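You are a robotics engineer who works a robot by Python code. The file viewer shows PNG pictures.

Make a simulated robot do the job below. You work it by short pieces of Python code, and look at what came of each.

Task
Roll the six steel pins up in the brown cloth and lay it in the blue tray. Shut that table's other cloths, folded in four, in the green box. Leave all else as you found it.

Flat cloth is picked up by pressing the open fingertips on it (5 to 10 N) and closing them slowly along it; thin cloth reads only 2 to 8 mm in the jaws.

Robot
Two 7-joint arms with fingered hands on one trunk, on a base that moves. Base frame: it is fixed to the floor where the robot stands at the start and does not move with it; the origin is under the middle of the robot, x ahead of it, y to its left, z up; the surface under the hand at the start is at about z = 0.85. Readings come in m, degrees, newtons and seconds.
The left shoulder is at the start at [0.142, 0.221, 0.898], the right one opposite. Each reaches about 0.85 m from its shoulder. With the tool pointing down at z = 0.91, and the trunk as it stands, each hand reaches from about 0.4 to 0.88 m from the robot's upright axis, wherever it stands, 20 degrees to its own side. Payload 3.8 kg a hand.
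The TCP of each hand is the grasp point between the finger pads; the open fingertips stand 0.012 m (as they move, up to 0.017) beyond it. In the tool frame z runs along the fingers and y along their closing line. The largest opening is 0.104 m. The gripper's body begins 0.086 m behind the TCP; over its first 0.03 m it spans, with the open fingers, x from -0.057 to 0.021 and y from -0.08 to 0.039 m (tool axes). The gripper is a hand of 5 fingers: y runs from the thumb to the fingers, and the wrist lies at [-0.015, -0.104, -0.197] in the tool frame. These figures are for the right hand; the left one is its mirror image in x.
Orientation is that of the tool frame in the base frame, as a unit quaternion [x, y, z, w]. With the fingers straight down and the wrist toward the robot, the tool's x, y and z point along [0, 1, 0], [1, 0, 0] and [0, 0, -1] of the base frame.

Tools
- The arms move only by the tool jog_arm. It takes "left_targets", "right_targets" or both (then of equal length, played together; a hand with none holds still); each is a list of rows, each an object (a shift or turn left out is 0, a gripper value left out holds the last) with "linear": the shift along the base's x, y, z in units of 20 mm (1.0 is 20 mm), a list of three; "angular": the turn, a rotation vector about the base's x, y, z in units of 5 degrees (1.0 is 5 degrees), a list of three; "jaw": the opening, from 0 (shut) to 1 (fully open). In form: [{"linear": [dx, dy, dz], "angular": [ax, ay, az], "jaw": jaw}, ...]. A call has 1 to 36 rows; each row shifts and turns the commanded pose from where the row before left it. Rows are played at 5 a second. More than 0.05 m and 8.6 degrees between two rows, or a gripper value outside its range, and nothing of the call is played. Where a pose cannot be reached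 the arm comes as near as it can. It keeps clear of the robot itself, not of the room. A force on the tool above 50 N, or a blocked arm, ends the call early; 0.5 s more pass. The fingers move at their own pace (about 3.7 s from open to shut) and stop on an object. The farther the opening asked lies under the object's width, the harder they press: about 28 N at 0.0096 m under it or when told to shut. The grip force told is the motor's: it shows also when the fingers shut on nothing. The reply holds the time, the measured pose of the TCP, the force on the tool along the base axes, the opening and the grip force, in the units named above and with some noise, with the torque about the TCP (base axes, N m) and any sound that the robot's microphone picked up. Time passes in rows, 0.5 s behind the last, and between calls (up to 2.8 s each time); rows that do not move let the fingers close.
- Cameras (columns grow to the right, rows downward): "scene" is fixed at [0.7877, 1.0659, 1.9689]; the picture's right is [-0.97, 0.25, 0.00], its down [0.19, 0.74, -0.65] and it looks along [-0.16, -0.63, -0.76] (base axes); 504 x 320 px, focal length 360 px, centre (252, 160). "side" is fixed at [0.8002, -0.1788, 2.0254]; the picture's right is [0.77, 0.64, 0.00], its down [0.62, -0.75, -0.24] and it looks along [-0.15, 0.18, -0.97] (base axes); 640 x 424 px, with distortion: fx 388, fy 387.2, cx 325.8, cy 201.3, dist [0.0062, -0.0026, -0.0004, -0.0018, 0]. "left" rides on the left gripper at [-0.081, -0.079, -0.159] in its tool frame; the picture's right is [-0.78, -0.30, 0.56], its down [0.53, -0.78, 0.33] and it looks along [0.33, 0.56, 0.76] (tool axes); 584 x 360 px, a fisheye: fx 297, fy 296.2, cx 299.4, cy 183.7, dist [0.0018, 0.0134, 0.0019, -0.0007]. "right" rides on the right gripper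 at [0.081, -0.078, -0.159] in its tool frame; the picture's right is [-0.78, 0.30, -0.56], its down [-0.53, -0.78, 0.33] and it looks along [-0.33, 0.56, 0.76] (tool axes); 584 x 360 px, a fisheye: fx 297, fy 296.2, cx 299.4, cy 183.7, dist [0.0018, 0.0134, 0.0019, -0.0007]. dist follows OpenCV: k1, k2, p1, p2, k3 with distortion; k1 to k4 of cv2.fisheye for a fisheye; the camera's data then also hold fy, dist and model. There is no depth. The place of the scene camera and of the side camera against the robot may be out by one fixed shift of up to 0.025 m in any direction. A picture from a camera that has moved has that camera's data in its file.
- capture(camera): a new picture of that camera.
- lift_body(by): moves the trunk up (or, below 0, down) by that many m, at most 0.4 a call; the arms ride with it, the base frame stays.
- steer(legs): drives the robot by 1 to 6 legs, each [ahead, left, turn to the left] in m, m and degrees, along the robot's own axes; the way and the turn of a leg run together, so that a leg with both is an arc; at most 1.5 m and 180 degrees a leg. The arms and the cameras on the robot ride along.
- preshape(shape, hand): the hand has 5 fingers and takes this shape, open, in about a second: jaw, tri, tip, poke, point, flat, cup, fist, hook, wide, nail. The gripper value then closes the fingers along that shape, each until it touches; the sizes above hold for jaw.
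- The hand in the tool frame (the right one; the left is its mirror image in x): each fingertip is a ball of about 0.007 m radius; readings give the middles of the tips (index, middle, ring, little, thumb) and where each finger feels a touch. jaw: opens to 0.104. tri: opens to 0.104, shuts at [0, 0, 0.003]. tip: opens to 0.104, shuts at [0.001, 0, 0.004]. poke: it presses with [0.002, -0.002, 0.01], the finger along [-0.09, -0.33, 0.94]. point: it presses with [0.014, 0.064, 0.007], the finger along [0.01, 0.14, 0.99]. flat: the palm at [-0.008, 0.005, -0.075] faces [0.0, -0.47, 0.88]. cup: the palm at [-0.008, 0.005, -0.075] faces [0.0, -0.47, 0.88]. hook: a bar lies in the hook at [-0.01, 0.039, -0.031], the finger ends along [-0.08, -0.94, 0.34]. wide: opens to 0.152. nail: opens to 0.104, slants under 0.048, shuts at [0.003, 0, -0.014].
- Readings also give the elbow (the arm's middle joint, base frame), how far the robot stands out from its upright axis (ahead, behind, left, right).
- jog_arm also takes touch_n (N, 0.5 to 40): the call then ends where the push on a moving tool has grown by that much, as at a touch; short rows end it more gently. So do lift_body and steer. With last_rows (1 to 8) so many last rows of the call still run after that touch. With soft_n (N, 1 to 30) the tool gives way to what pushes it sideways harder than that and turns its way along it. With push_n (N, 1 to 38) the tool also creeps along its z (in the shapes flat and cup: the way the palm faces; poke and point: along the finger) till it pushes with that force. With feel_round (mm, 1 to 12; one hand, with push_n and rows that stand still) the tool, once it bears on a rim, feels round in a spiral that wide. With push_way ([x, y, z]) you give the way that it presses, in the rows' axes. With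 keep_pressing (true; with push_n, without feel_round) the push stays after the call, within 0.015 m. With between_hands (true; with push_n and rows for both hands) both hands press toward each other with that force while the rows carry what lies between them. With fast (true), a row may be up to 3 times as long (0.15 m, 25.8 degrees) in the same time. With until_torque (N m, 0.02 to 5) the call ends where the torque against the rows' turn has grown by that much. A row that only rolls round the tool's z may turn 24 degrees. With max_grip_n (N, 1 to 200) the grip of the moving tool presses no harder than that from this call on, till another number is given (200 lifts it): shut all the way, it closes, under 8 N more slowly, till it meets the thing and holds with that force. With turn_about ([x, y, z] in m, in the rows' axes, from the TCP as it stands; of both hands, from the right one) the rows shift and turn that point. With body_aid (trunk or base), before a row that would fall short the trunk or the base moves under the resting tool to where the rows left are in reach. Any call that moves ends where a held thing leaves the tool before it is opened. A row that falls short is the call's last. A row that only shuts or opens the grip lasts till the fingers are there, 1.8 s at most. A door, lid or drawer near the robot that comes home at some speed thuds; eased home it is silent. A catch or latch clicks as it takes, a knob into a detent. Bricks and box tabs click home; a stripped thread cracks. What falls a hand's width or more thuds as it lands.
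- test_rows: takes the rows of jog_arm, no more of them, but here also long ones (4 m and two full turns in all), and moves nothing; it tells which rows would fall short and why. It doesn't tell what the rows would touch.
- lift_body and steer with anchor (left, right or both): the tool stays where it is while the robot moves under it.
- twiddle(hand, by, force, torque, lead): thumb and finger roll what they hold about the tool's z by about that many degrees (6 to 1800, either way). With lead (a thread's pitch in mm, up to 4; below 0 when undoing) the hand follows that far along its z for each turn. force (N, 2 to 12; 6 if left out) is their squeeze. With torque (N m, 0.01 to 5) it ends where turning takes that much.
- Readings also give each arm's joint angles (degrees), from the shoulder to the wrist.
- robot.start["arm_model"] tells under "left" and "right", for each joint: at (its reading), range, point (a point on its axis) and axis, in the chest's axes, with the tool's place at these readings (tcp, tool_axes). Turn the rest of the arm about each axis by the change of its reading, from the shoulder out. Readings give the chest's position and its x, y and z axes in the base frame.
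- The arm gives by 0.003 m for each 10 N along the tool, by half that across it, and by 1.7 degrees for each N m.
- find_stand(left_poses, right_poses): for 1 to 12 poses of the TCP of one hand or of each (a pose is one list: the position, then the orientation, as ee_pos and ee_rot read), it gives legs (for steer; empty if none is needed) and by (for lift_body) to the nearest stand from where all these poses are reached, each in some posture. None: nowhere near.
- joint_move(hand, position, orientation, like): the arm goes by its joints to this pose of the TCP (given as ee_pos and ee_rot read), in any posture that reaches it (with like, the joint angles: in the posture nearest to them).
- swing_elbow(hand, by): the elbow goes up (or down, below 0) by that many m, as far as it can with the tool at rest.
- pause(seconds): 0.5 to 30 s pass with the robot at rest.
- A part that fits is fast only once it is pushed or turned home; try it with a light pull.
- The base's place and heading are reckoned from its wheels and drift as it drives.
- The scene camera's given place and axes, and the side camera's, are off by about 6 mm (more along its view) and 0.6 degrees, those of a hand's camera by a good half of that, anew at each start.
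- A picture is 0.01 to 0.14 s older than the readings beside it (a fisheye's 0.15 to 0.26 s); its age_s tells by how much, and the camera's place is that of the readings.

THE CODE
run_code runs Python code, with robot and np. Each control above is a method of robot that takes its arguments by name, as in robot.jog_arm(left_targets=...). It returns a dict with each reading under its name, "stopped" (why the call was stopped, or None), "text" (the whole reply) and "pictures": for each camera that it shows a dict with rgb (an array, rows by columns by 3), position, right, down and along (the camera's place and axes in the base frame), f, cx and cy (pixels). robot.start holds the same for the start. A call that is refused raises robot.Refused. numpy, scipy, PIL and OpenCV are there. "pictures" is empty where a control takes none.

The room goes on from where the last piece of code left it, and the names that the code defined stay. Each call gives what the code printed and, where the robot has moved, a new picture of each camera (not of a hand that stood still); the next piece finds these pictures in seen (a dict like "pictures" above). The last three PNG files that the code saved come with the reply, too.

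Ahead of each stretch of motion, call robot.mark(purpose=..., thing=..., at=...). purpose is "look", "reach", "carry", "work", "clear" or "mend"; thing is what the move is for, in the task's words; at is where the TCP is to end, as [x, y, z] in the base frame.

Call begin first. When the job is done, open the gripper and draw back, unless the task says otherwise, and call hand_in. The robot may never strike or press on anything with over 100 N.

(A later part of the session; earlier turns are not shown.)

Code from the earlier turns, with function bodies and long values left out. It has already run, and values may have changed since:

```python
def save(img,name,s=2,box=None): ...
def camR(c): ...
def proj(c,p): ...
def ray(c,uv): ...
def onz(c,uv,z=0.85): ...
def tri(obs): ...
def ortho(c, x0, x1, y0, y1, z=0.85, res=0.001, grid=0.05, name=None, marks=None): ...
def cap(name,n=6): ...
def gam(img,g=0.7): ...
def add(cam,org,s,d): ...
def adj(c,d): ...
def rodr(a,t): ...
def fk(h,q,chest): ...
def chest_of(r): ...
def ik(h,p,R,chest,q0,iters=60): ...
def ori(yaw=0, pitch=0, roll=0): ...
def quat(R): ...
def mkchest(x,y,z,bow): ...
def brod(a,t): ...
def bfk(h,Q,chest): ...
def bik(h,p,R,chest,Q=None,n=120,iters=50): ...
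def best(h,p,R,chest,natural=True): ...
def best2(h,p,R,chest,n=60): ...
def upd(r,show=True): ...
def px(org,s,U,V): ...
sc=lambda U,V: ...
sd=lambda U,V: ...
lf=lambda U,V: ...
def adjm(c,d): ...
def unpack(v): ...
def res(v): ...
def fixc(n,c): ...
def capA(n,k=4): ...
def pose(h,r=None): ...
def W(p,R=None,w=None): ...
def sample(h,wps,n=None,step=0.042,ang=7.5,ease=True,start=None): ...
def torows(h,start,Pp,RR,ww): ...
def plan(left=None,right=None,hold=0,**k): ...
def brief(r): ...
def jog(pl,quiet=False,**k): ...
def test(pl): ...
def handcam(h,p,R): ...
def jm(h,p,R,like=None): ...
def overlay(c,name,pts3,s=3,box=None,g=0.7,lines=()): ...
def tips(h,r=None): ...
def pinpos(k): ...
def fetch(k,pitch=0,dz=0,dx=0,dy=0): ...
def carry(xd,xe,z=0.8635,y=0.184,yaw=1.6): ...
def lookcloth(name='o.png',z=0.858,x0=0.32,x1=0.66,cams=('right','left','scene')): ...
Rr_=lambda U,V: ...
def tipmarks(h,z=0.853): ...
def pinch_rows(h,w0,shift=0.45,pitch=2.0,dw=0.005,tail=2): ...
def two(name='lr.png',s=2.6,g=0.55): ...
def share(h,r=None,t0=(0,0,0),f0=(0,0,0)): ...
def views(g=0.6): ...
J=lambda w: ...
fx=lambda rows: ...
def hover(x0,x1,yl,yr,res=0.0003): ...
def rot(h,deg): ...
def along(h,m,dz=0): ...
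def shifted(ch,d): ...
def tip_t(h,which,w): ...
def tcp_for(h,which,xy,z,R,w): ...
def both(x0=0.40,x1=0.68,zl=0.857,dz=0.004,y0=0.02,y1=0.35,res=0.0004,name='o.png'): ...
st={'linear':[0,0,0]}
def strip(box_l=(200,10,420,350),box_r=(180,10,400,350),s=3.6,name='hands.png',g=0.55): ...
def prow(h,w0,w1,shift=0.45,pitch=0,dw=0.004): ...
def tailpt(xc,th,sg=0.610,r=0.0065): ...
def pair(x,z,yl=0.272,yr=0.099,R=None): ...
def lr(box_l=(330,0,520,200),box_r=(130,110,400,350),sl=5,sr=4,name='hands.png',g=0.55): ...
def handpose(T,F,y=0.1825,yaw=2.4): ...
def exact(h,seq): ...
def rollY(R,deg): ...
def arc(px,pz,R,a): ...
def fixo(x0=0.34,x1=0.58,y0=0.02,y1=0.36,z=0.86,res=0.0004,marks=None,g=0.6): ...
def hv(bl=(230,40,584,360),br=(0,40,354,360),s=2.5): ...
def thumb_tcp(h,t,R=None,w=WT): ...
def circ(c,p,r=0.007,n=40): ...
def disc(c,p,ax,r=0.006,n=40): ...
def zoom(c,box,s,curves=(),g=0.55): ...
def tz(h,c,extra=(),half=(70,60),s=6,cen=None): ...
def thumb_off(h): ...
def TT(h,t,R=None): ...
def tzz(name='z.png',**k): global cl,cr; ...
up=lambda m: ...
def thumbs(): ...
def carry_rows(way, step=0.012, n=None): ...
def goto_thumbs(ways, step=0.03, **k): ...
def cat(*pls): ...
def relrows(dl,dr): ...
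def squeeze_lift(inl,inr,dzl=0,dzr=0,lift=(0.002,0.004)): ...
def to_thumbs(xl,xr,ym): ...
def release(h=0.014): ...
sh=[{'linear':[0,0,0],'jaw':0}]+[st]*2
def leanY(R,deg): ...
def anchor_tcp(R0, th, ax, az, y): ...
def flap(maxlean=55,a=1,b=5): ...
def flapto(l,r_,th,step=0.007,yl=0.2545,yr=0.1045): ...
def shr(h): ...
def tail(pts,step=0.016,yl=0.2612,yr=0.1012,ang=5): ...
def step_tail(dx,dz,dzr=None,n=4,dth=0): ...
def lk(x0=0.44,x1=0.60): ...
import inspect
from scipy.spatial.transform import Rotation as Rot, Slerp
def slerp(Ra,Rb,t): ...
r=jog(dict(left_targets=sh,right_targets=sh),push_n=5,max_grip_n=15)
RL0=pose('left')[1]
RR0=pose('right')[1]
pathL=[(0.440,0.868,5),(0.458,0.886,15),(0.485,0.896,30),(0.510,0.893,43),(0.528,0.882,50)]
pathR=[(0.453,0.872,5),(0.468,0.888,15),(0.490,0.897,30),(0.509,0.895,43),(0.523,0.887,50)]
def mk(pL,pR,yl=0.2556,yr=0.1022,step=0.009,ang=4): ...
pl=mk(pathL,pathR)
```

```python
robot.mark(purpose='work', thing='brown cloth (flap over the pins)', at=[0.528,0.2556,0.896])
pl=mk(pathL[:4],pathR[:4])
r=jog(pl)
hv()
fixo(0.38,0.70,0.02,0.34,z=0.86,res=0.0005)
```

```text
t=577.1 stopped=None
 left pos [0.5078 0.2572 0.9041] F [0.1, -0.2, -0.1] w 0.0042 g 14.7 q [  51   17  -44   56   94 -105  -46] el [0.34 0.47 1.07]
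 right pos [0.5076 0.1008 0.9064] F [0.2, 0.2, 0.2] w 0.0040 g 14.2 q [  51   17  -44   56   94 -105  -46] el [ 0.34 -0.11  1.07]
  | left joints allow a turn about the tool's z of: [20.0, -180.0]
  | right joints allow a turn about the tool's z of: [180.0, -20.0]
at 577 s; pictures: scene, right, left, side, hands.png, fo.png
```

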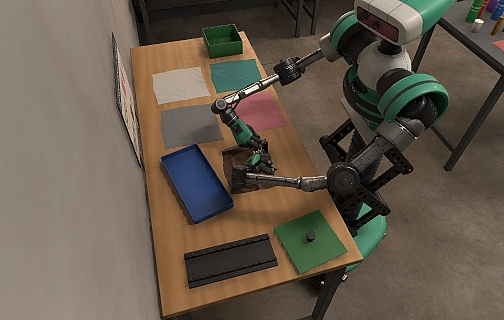

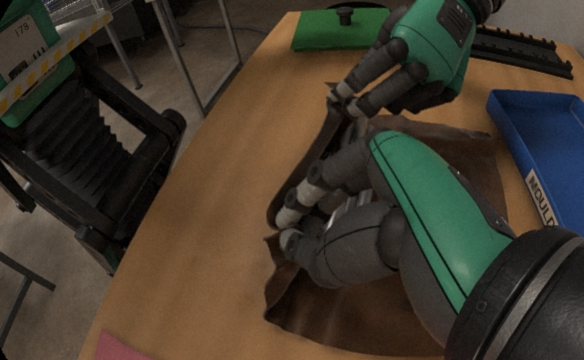

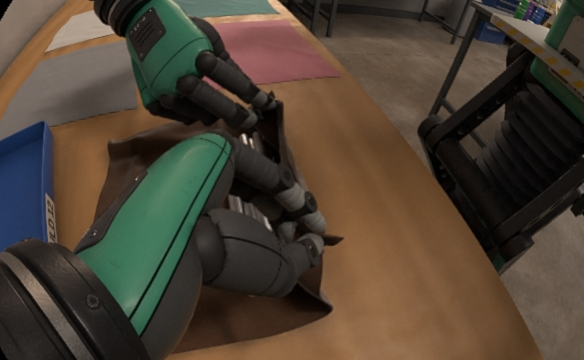

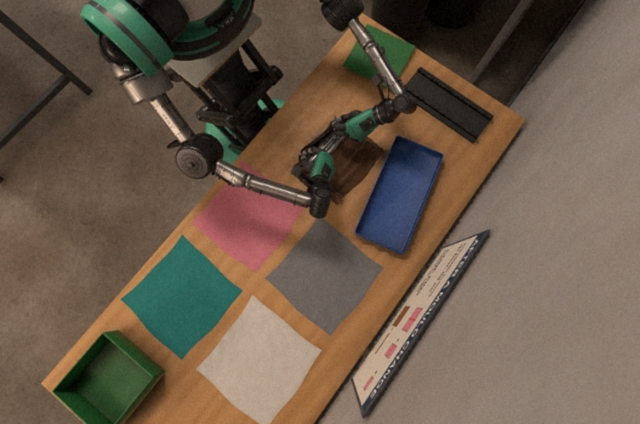

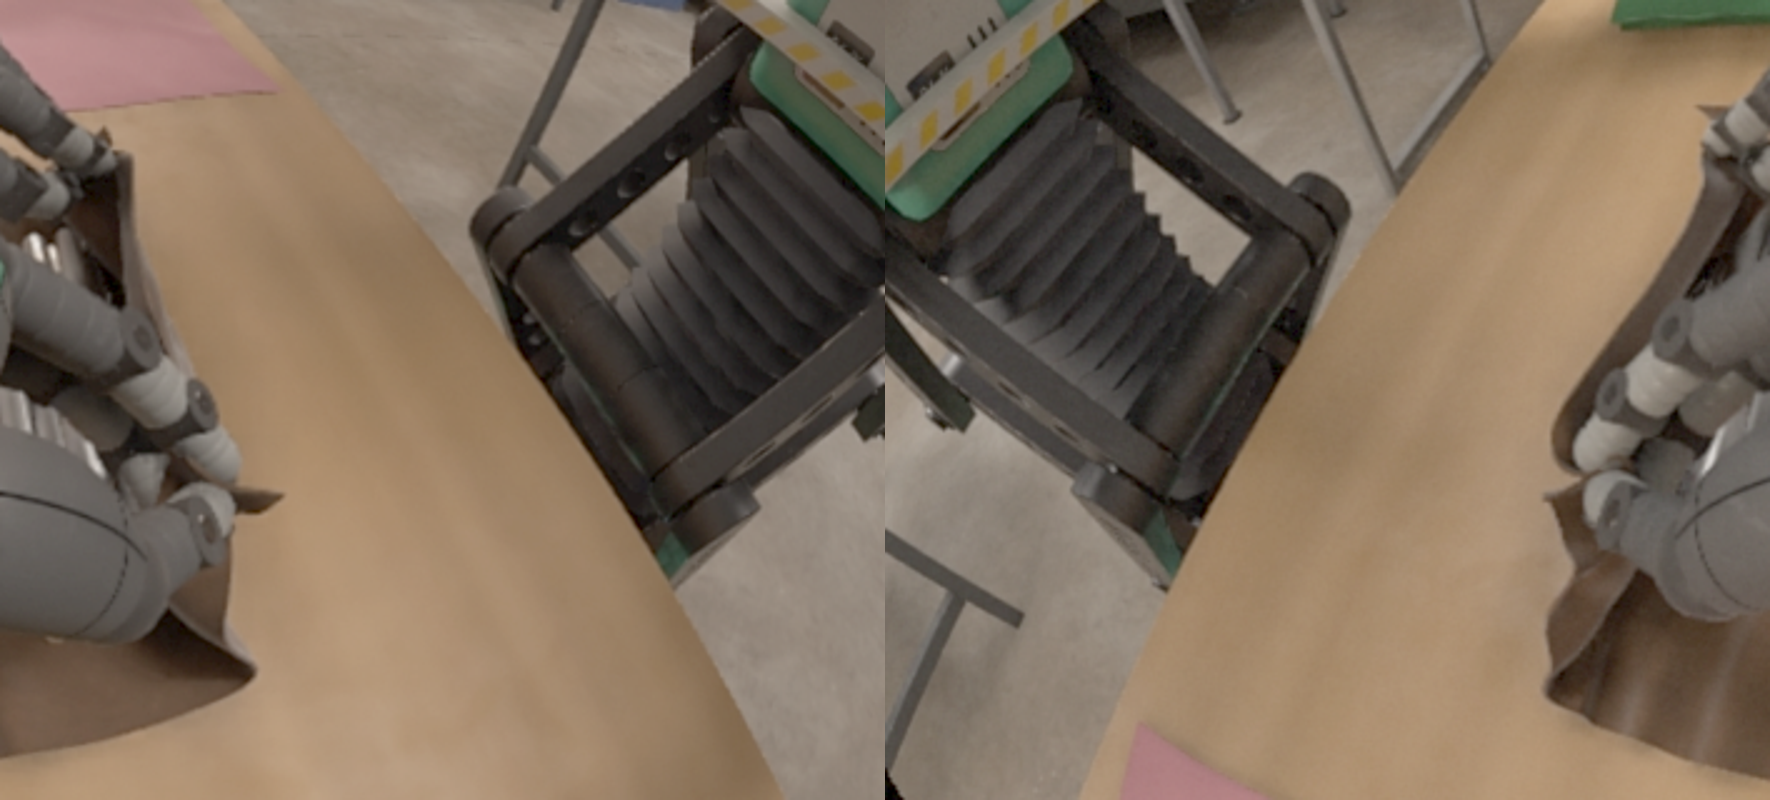

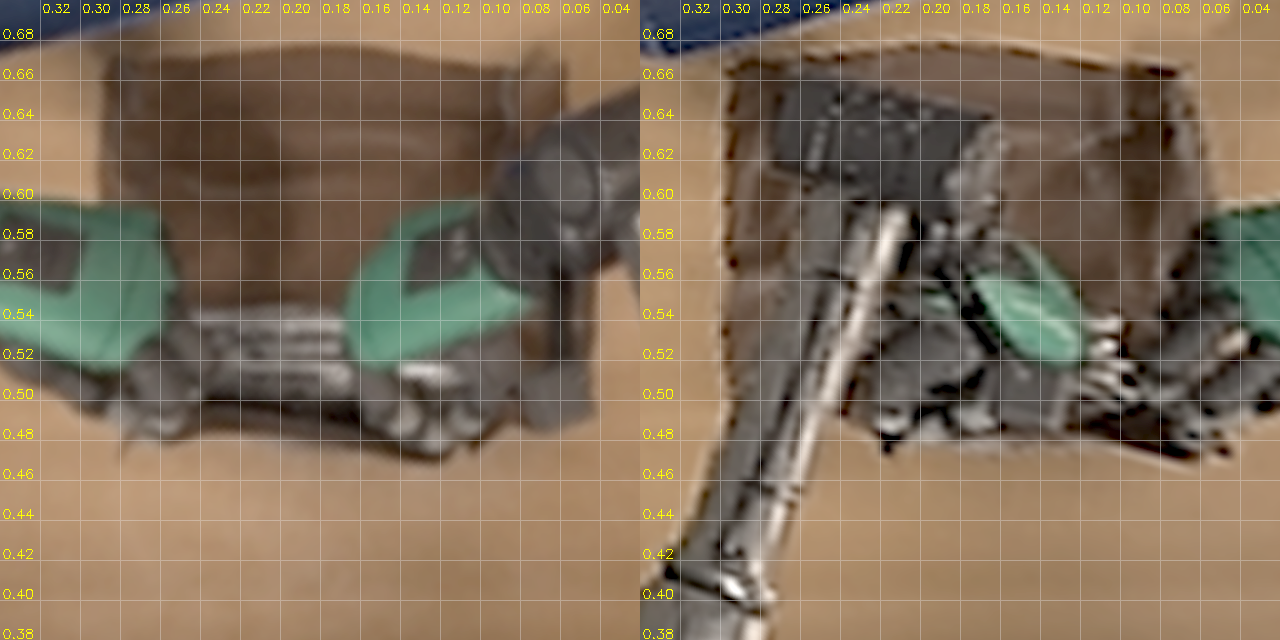

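```python
pl=mk(pathL[4:],pathR[4:],step=0.005)
pl['left_targets']+= [st]*2; pl['right_targets']+=[st]*2
r=jog(pl)
hv()
views()
```

```text
t=579.3 stopped=None
 left pos [0.528  0.256  0.8964] F [0.0, -0.3, -0.2] w 0.0042 g 14.6 q [  61    8  -50   27   96 -108  -56] el [0.38 0.42 1.11]
 right pos [0.5225 0.1022 0.9013] F [0.2, -0.1, 0.1] w 0.0040 g 14.9 q [  60   10  -51   32   98 -108  -53] el [ 0.37 -0.07  1.1 ]
  | left_mean force: [0.31, -0.25, -0.23]
  | right_mean force: [0.19, 0.1, 0.29]
  | left joints allow a turn about the tool's z of: [0.0, -160.0]
  | right joints allow a turn about the tool's z of: [160.0, 0.0]
at 579 s; pictures: scene, right, left, side, fix.png, hands.png
```

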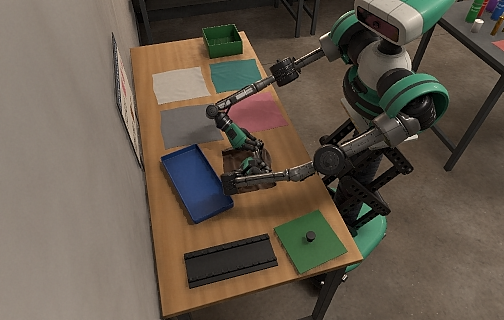

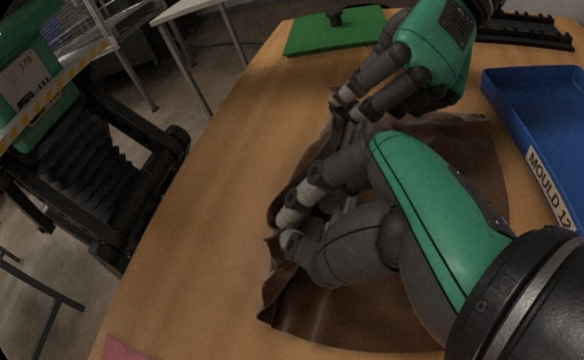

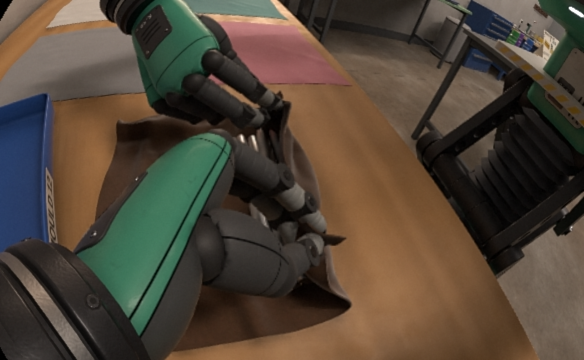

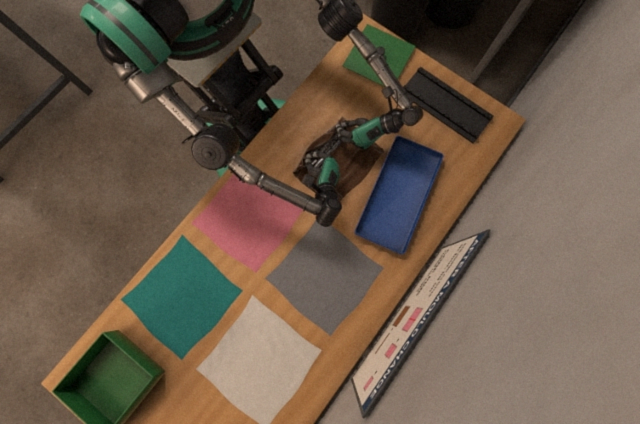

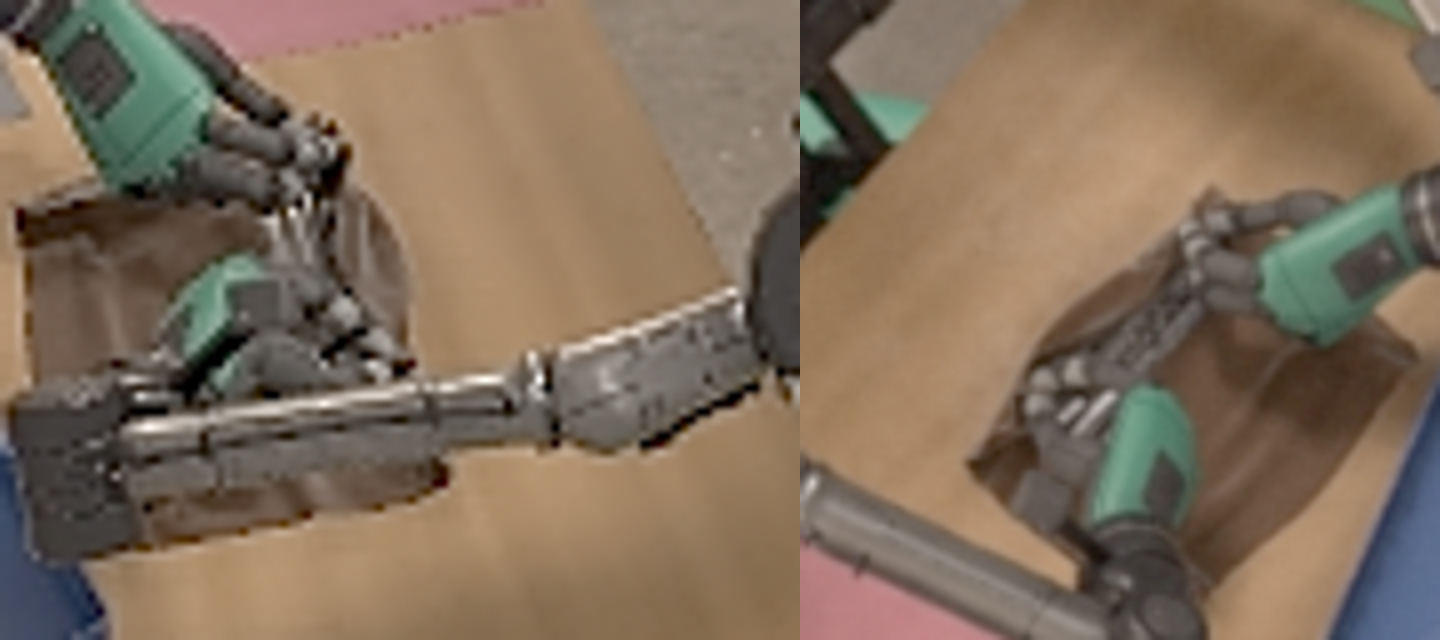

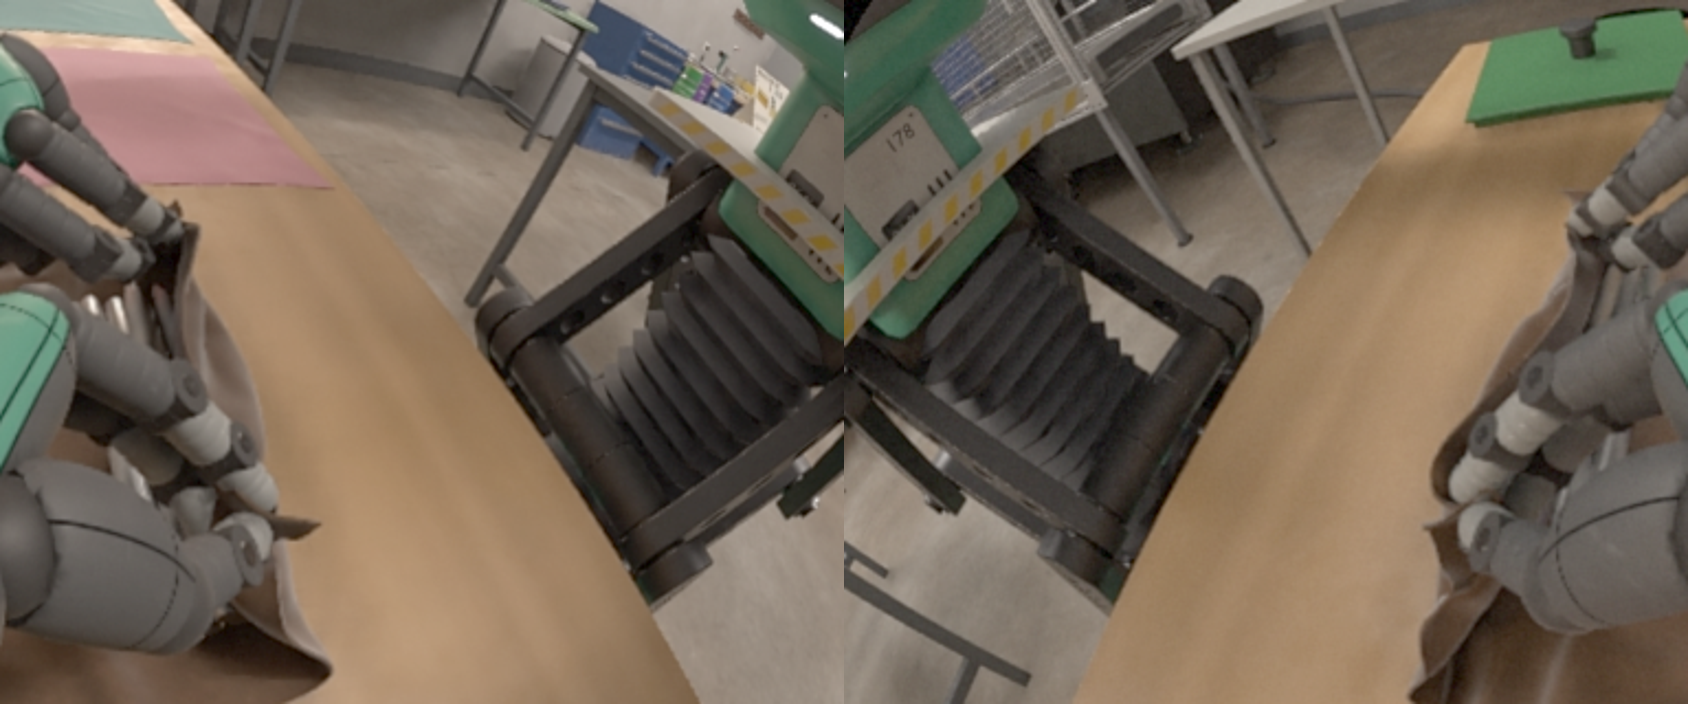

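```python
from PIL import Image
cl=capA('left',6); cr=capA('right',6); cs=capA('side',8); cc=capA('scene',8)
def line(x,z,y0=0.10,y1=0.27): return np.array([[x,y,z] for y in np.linspace(y0,y1,12)])
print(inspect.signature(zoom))
a=zoom(cl,(200,60,400,340),4)
b=zoom(cr,(220,60,420,340),4)
print(type(a))
im=Image.new('RGB',(1600,1120)); im.paste(a if isinstance(a,Image.Image) else Image.fromarray(a),(0,0)); im.paste(b if isinstance(b,Image.Image) else Image.fromarray(b),(800,0)); im.save('z.png')
fixo(0.44,0.60,0.04,0.32,z=0.875,res=0.00035)
```

```text
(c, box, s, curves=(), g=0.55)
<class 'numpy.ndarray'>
at 579 s; pictures: z.png, fo.png
```

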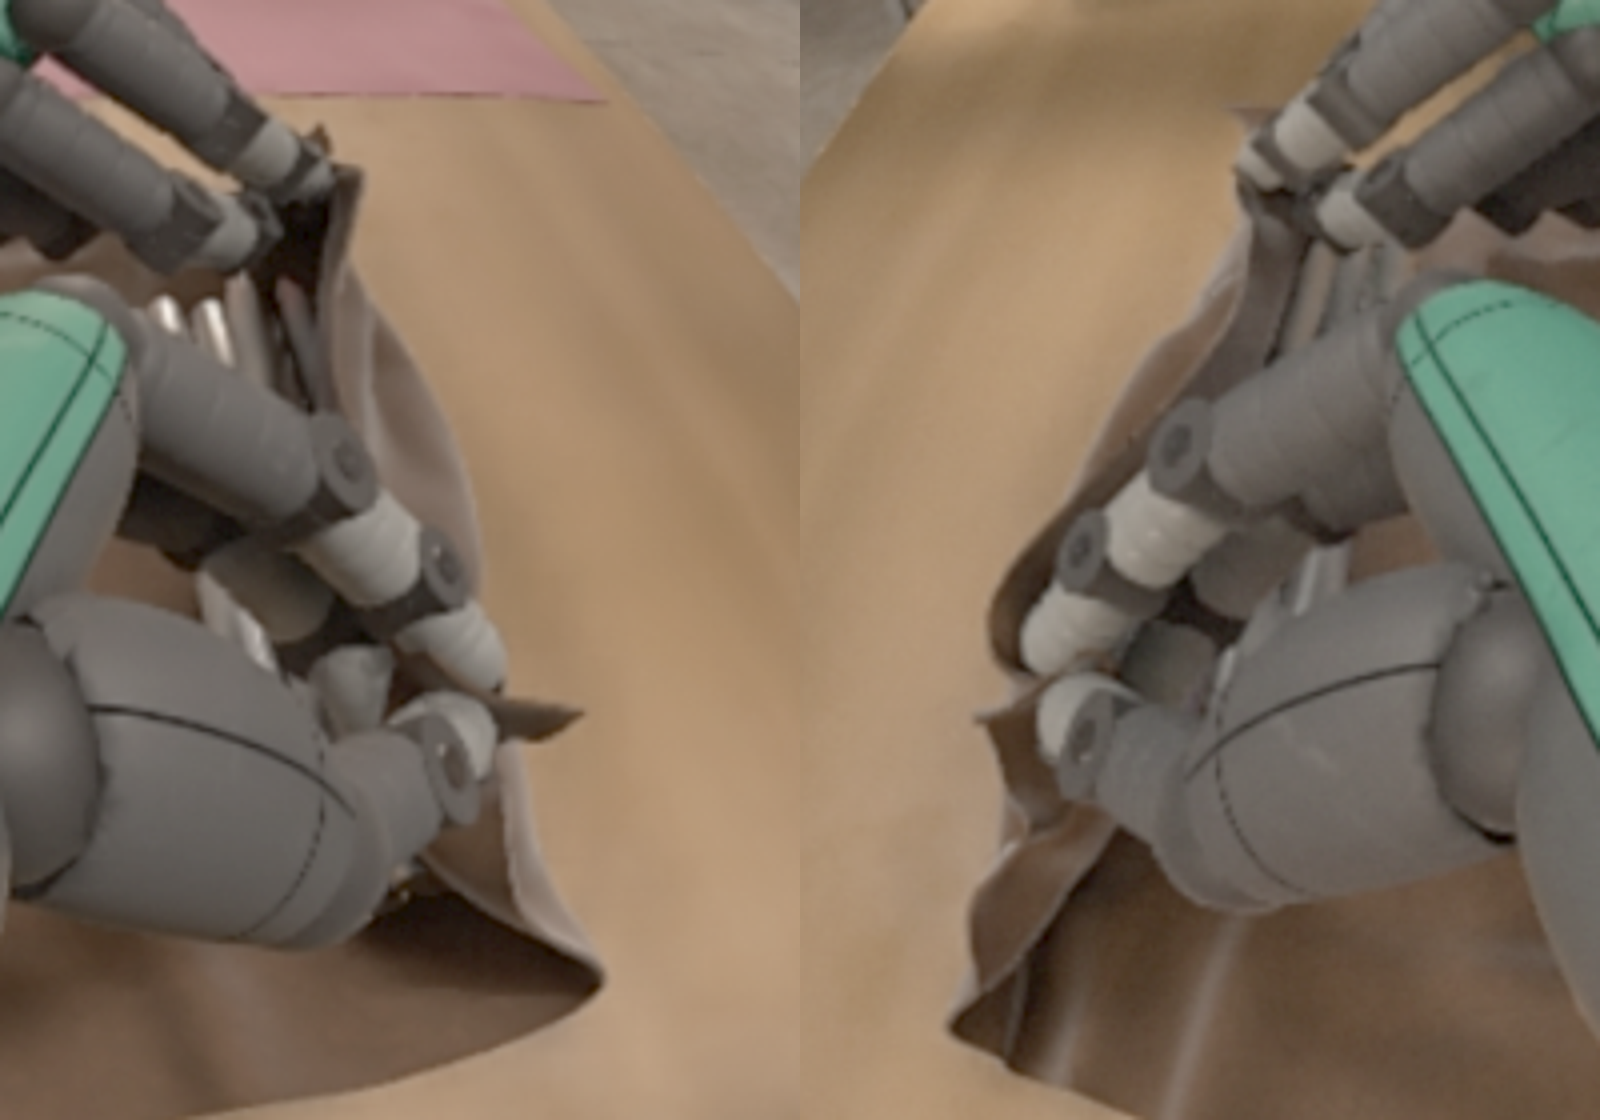

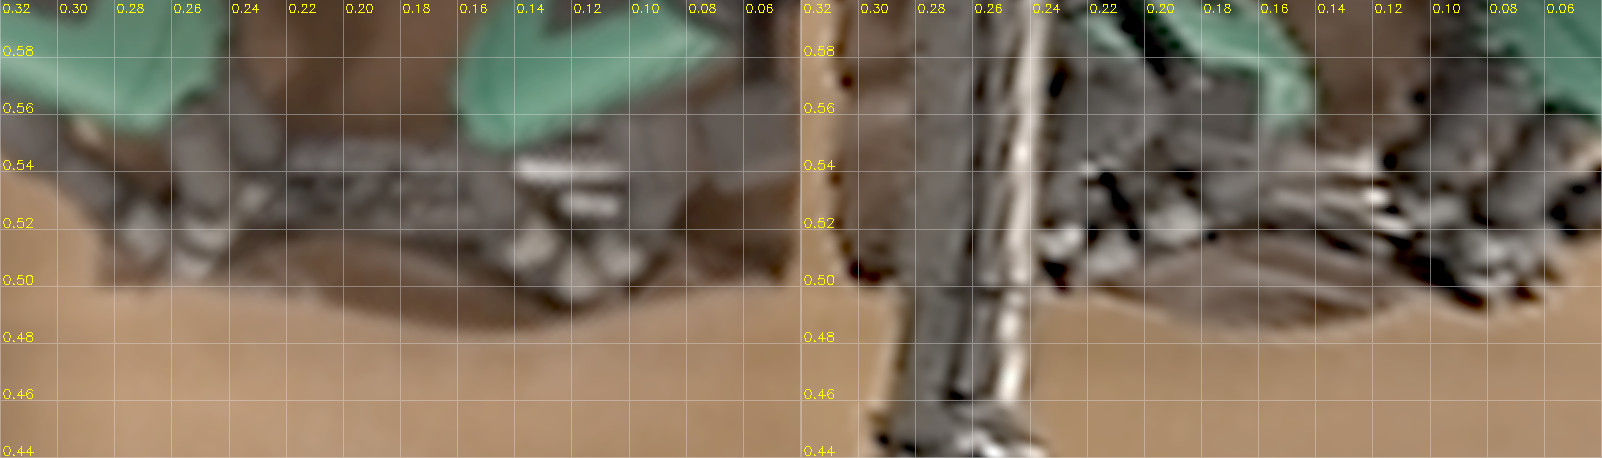

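```python
def rollU(h,deg,el=28):
    s=1 if h=='left' else -1
    u=np.array([0,s*np.sin(np.radians(el)),np.cos(np.radians(el))])*s
    R0=RL0 if h=='left' else RR0
    return Rot.from_rotvec(u*np.radians(deg)).as_matrix()@R0
for el in (28,40):
  for d in (90,135,160,180):
    Rl=rollU('left',d,el); Rr=rollU('right',d,el)
    print(el,d,'hem',np.round(-Rl[:,0],2),np.round(Rr[:,0],2),'z',np.round(Rl[:,2],2),np.round(Rr[:,2],2),'wrist',np.round(Rl@[0.015,-0.104,-0.197],3))
for el in (28,40):
  for dmax in (150,165,180):
    L=[W((0.514,0.257,0.904),rollU('left',80,el)),W((0.516,0.26,0.904),rollU('left',120,el)),W((0.535,0.265,0.893),rollU('left',dmax,el))]
    R_=[W((0.513,0.101,0.906),rollU('right',80,el)),W((0.515,0.098,0.906),rollU('right',120,el)),W((0.53,0.093,0.898),rollU('right',dmax,el))]
    pl=plan(left=L,right=R_,step=0.008,ang=7)
    print(el,dmax,len(pl['left_targets']),robot.test_rows(**pl)['text'][:700])
```

```text
28 90 hem [ 0.   -0.89  0.46] [0.   0.88 0.47] z [-0.46 -0.41 -0.78] [-0.46  0.42 -0.78] wrist [-0.001  0.117  0.19 ]
28 135 hem [ 0.71 -0.63  0.33] [0.71 0.62 0.33] z [-0.33 -0.7  -0.63] [-0.32  0.71 -0.63] wrist [-0.011  0.113  0.193]
28 160 hem [ 0.94 -0.3   0.16] [0.94 0.3  0.16] z [-0.16 -0.8  -0.58] [-0.15  0.8  -0.58] wrist [-0.013  0.108  0.195]
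28 180 hem [ 1.   -0.   -0.01] [ 1.   -0.01  0.  ] z [-0.   -0.82 -0.57] [ 0.01  0.82 -0.57] wrist [-0.014  0.104  0.197]
40 90 hem [ 0.   -0.77  0.64] [0.01 0.76 0.65] z [-0.64 -0.49 -0.59] [-0.63  0.5  -0.59] wrist [0.045 0.151 0.158]
40 135 hem [ 0.71 -0.55  0.45] [0.71 0.54 0.45] z [-0.45 -0.84 -0.3 ] [-0.44  0.84 -0.3 ] wrist [0.022 0.172 0.14 ]
40 160 hem [ 0.94 -0.27  0.22] [0.94 0.26 0.22] z [-0.22 -0.95 -0.21] [-0.21  0.95 -0.21] wrist [0.003 0.176 0.137]
40 180 hem [ 1. -0. -0.] [ 1.   -0.01 -0.  ] z [-0.   -0.98 -0.18] [ 0.01  0.98 -0.19] wrist [-0.014  0.175  0.138]
28 150 22 every row is in reach
left fingertips at the last pose, as now bent (base frame): [[0.546, 0.262, 0.885], [0.529, 0.269, 0.883], [0.526, 0.324, 0.928], [0.516, 0.332, 0.93], [0.535, 0.261, 0.894]]
right fingertips at the last pose, as now bent (base frame): [[0.541, 0.095, 0.892], [0.526, 0.088, 0.889], [0.521, 0.034, 0.934], [0.511, 0.026, 0.935], [0.53, 0.096, 0.901]]
28 165 24 every row is in reach
left fingertips at the last pose, as now bent (base frame): [[0.545, 0.264, 0.883], [0.528, 0.268, 0.884], [0.518, 0.321, 0.93], [0.506, 0.326, 0.933], [0.536, 0.262, 0.894]]
right fingertips at the last pose, as now bent (base frame): [[0.54, 0.093, 0.891], [0.524, 0.09, 0.889], [0.512, 0.037, 0.935], [0.501, 0.031, 0.938], [0.531, 0.096, 0.901]]
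28 180 26 every row is in reach
left fingertips at the last pose, as now bent (base frame): [[0.544, 0.266, 0.882], [0.526, 0.266, 0.885], [0.51, 0.316, 0.932], [0.498, 0.319, 0.937], [0.537, 0.262, 0.894]]
right fingertips at the last pose, as now bent (base frame): [[0.539, 0.091, 0.889], [0.522, 0.091, 0.89], [0.505, 0.042, 0.938], [0.493, 0.039, 0.942], [0.532, 0.096, 0.9]]
40 150 20 every row is in reach
left fingertips at the last pose, as now bent (base frame): [[0.545, 0.258, 0.886], [0.529, 0.266, 0.882], [0.532, 0.333, 0.904], [0.523, 0.342, 0.903], [0.535, 0.263, 0.895]]
right fingertips at the last pose, as now bent (base frame): [[0.54, 0.098, 0.893], [0.525, 0.092, 0.888], [0.527, 0.024, 0.909], [0.517, 0.015, 0.908], [0.53, 0.095, 0.902]]
40 165 23 every row is in reach
left fingertips at the last pose, as now bent (base frame): [[0.545, 0.26, 0.884], [0.527, 0.265, 0.883], [0.521, 0.332, 0.905], [0.51, 0.339, 0.906], [0.536, 0.263, 0.895]]
right fingertips at the last pose, as now bent (base frame): [[0.54, 0.096, 0.891], [0.523, 0.093, 0.889], [0.515, 0.026, 0.911], [0.504, 0.019, 0.911], [0.531, 0.095, 0.902]]
40 180 25 every row is in reach
left fingertips at the last pose, as now bent (base frame): [[0.544, 0.262, 0.883], [0.526, 0.263, 0.885], [0.51, 0.328, 0.908], [0.498, 0.332, 0.911], [0.537, 0.263, 0.895]]
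right fingertips at the last pose, as now bent (base frame): [[0.539, 0.094, 0.89], [0.522, 0.095, 0.891], [0.505, 0.03, 0.914], [0.493, 0.025, 0.917], [0.532, 0.095, 0.902]]
at 579 s; pictures: scene, side
```

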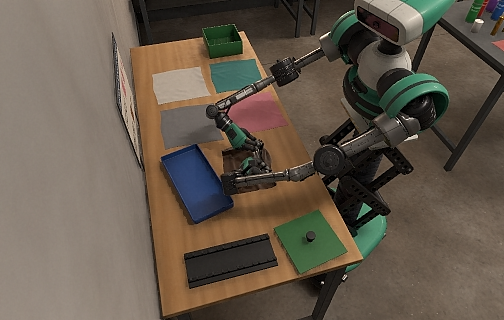

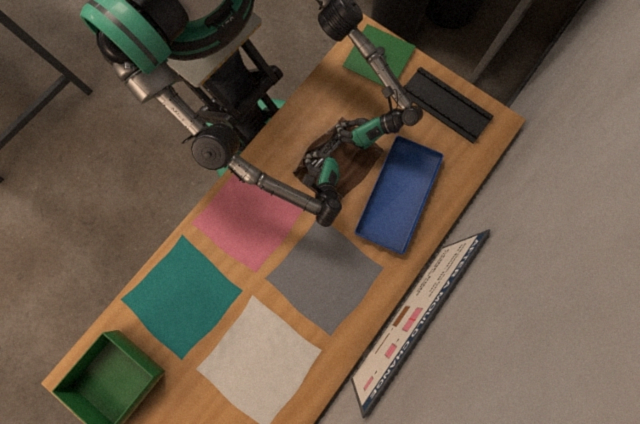

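```python
robot.mark(purpose='work', thing='brown cloth (flap over the pins)', at=[0.535,0.265,0.893])
L=[W((0.515,0.257,0.903),rollU('left',80,30)),W((0.518,0.260,0.903),rollU('left',135,30))]
R_=[W((0.513,0.101,0.906),rollU('right',80,30)),W((0.516,0.098,0.906),rollU('right',135,30))]
pl=plan(left=L,right=R_,step=0.008,ang=7,hold=2)
print(len(pl['left_targets']))
r=jog(pl)
views()
```

```text
22
t=584.1 stopped=None
 left pos [0.5182 0.26   0.9026] F [-0.4, -0.2, -0.3] w 0.0040 g 14.7 q [ 32  42 -41 105  66 -79  87] el [0.25 0.58 1.06]
 right pos [0.516  0.0977 0.9059] F [0.8, 0.3, 0.3] w 0.0040 g 15.6 q [ 33  43 -42 106  66 -78  88] el [ 0.25 -0.23  1.06]
  | left_mean force: [-0.25, -0.15, -0.38]
  | right_mean force: [0.67, 0.32, 0.13]
  | left joints allow a turn about the tool's z of: [170.0, -120.0]
  | right joints allow a turn about the tool's z of: [120.0, -170.0]
at 584 s; pictures: scene, right, left, side, fix.png, hands.png
```

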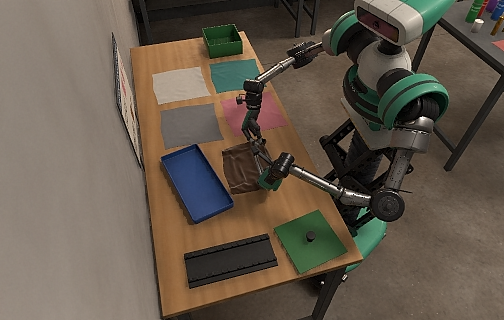

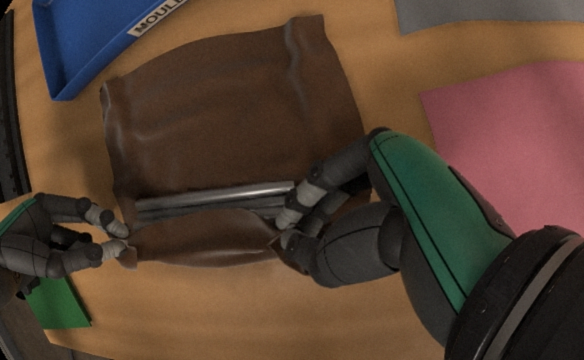

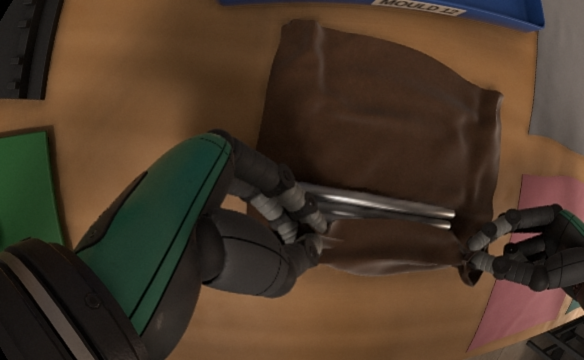

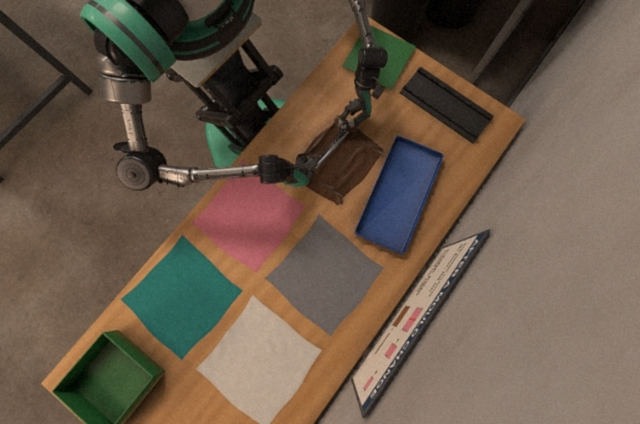

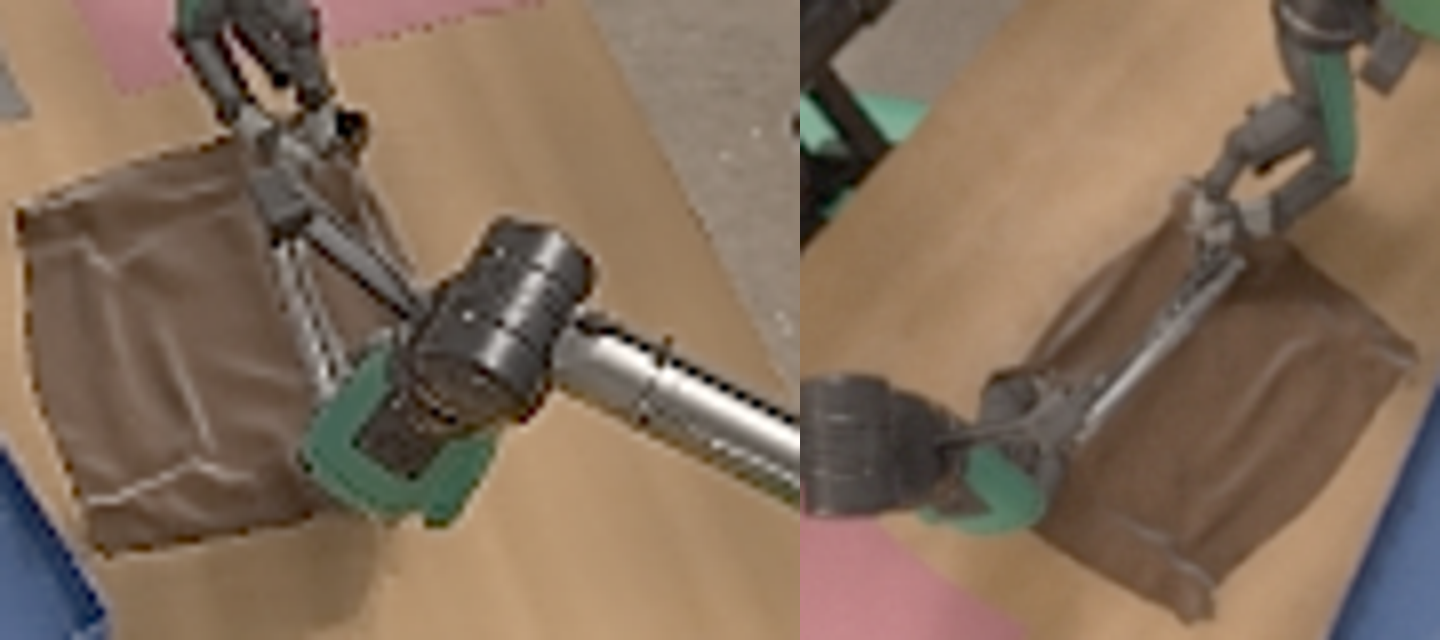

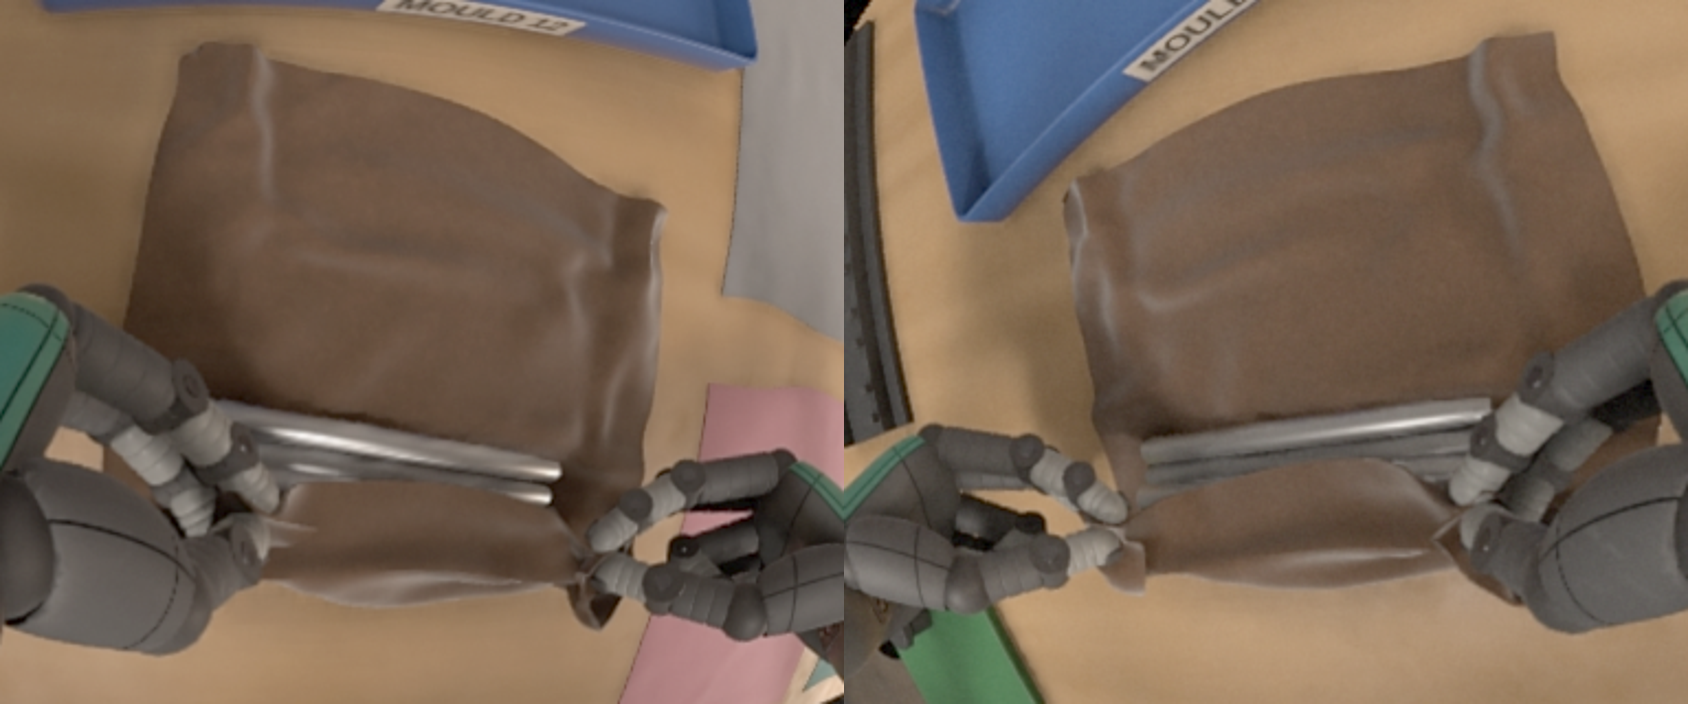

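```python
L=[W((0.528,0.266,0.897),rollU('left',172,30))]
R_=[W((0.525,0.092,0.901),rollU('right',172,30))]
pl=plan(left=L,right=R_,step=0.004,ang=6,hold=2)
print(len(pl['left_targets']))
r=jog(pl)
views()
both(0.45,0.60,zl=0.870,res=0.00035,y0=0.03,y1=0.33)
```

```text
10
t=586.3 stopped=None
 left pos [0.5277 0.2656 0.8969] F [-0.1, -0.5, -1.0] w 0.0040 g 14.5 q [ 31  40 -39 104  65 -85 123] el [0.25 0.57 1.05]
 right pos [0.5251 0.0918 0.9008] F [1.0, 0.4, 0.3] w 0.0040 g 14.8 q [ 31  41 -39 106  65 -85 123] el [ 0.24 -0.22  1.05]
  | left_mean force: [-0.16, -0.49, -0.75]
  | right_mean force: [1.01, 0.35, 0.24]
  | left joints allow a turn about the tool's z of: [80.0, -80.0]
  | right joints allow a turn about the tool's z of: [80.0, -80.0]
at 586 s; pictures: scene, right, left, side, fix.png, hands.png, o.png
```

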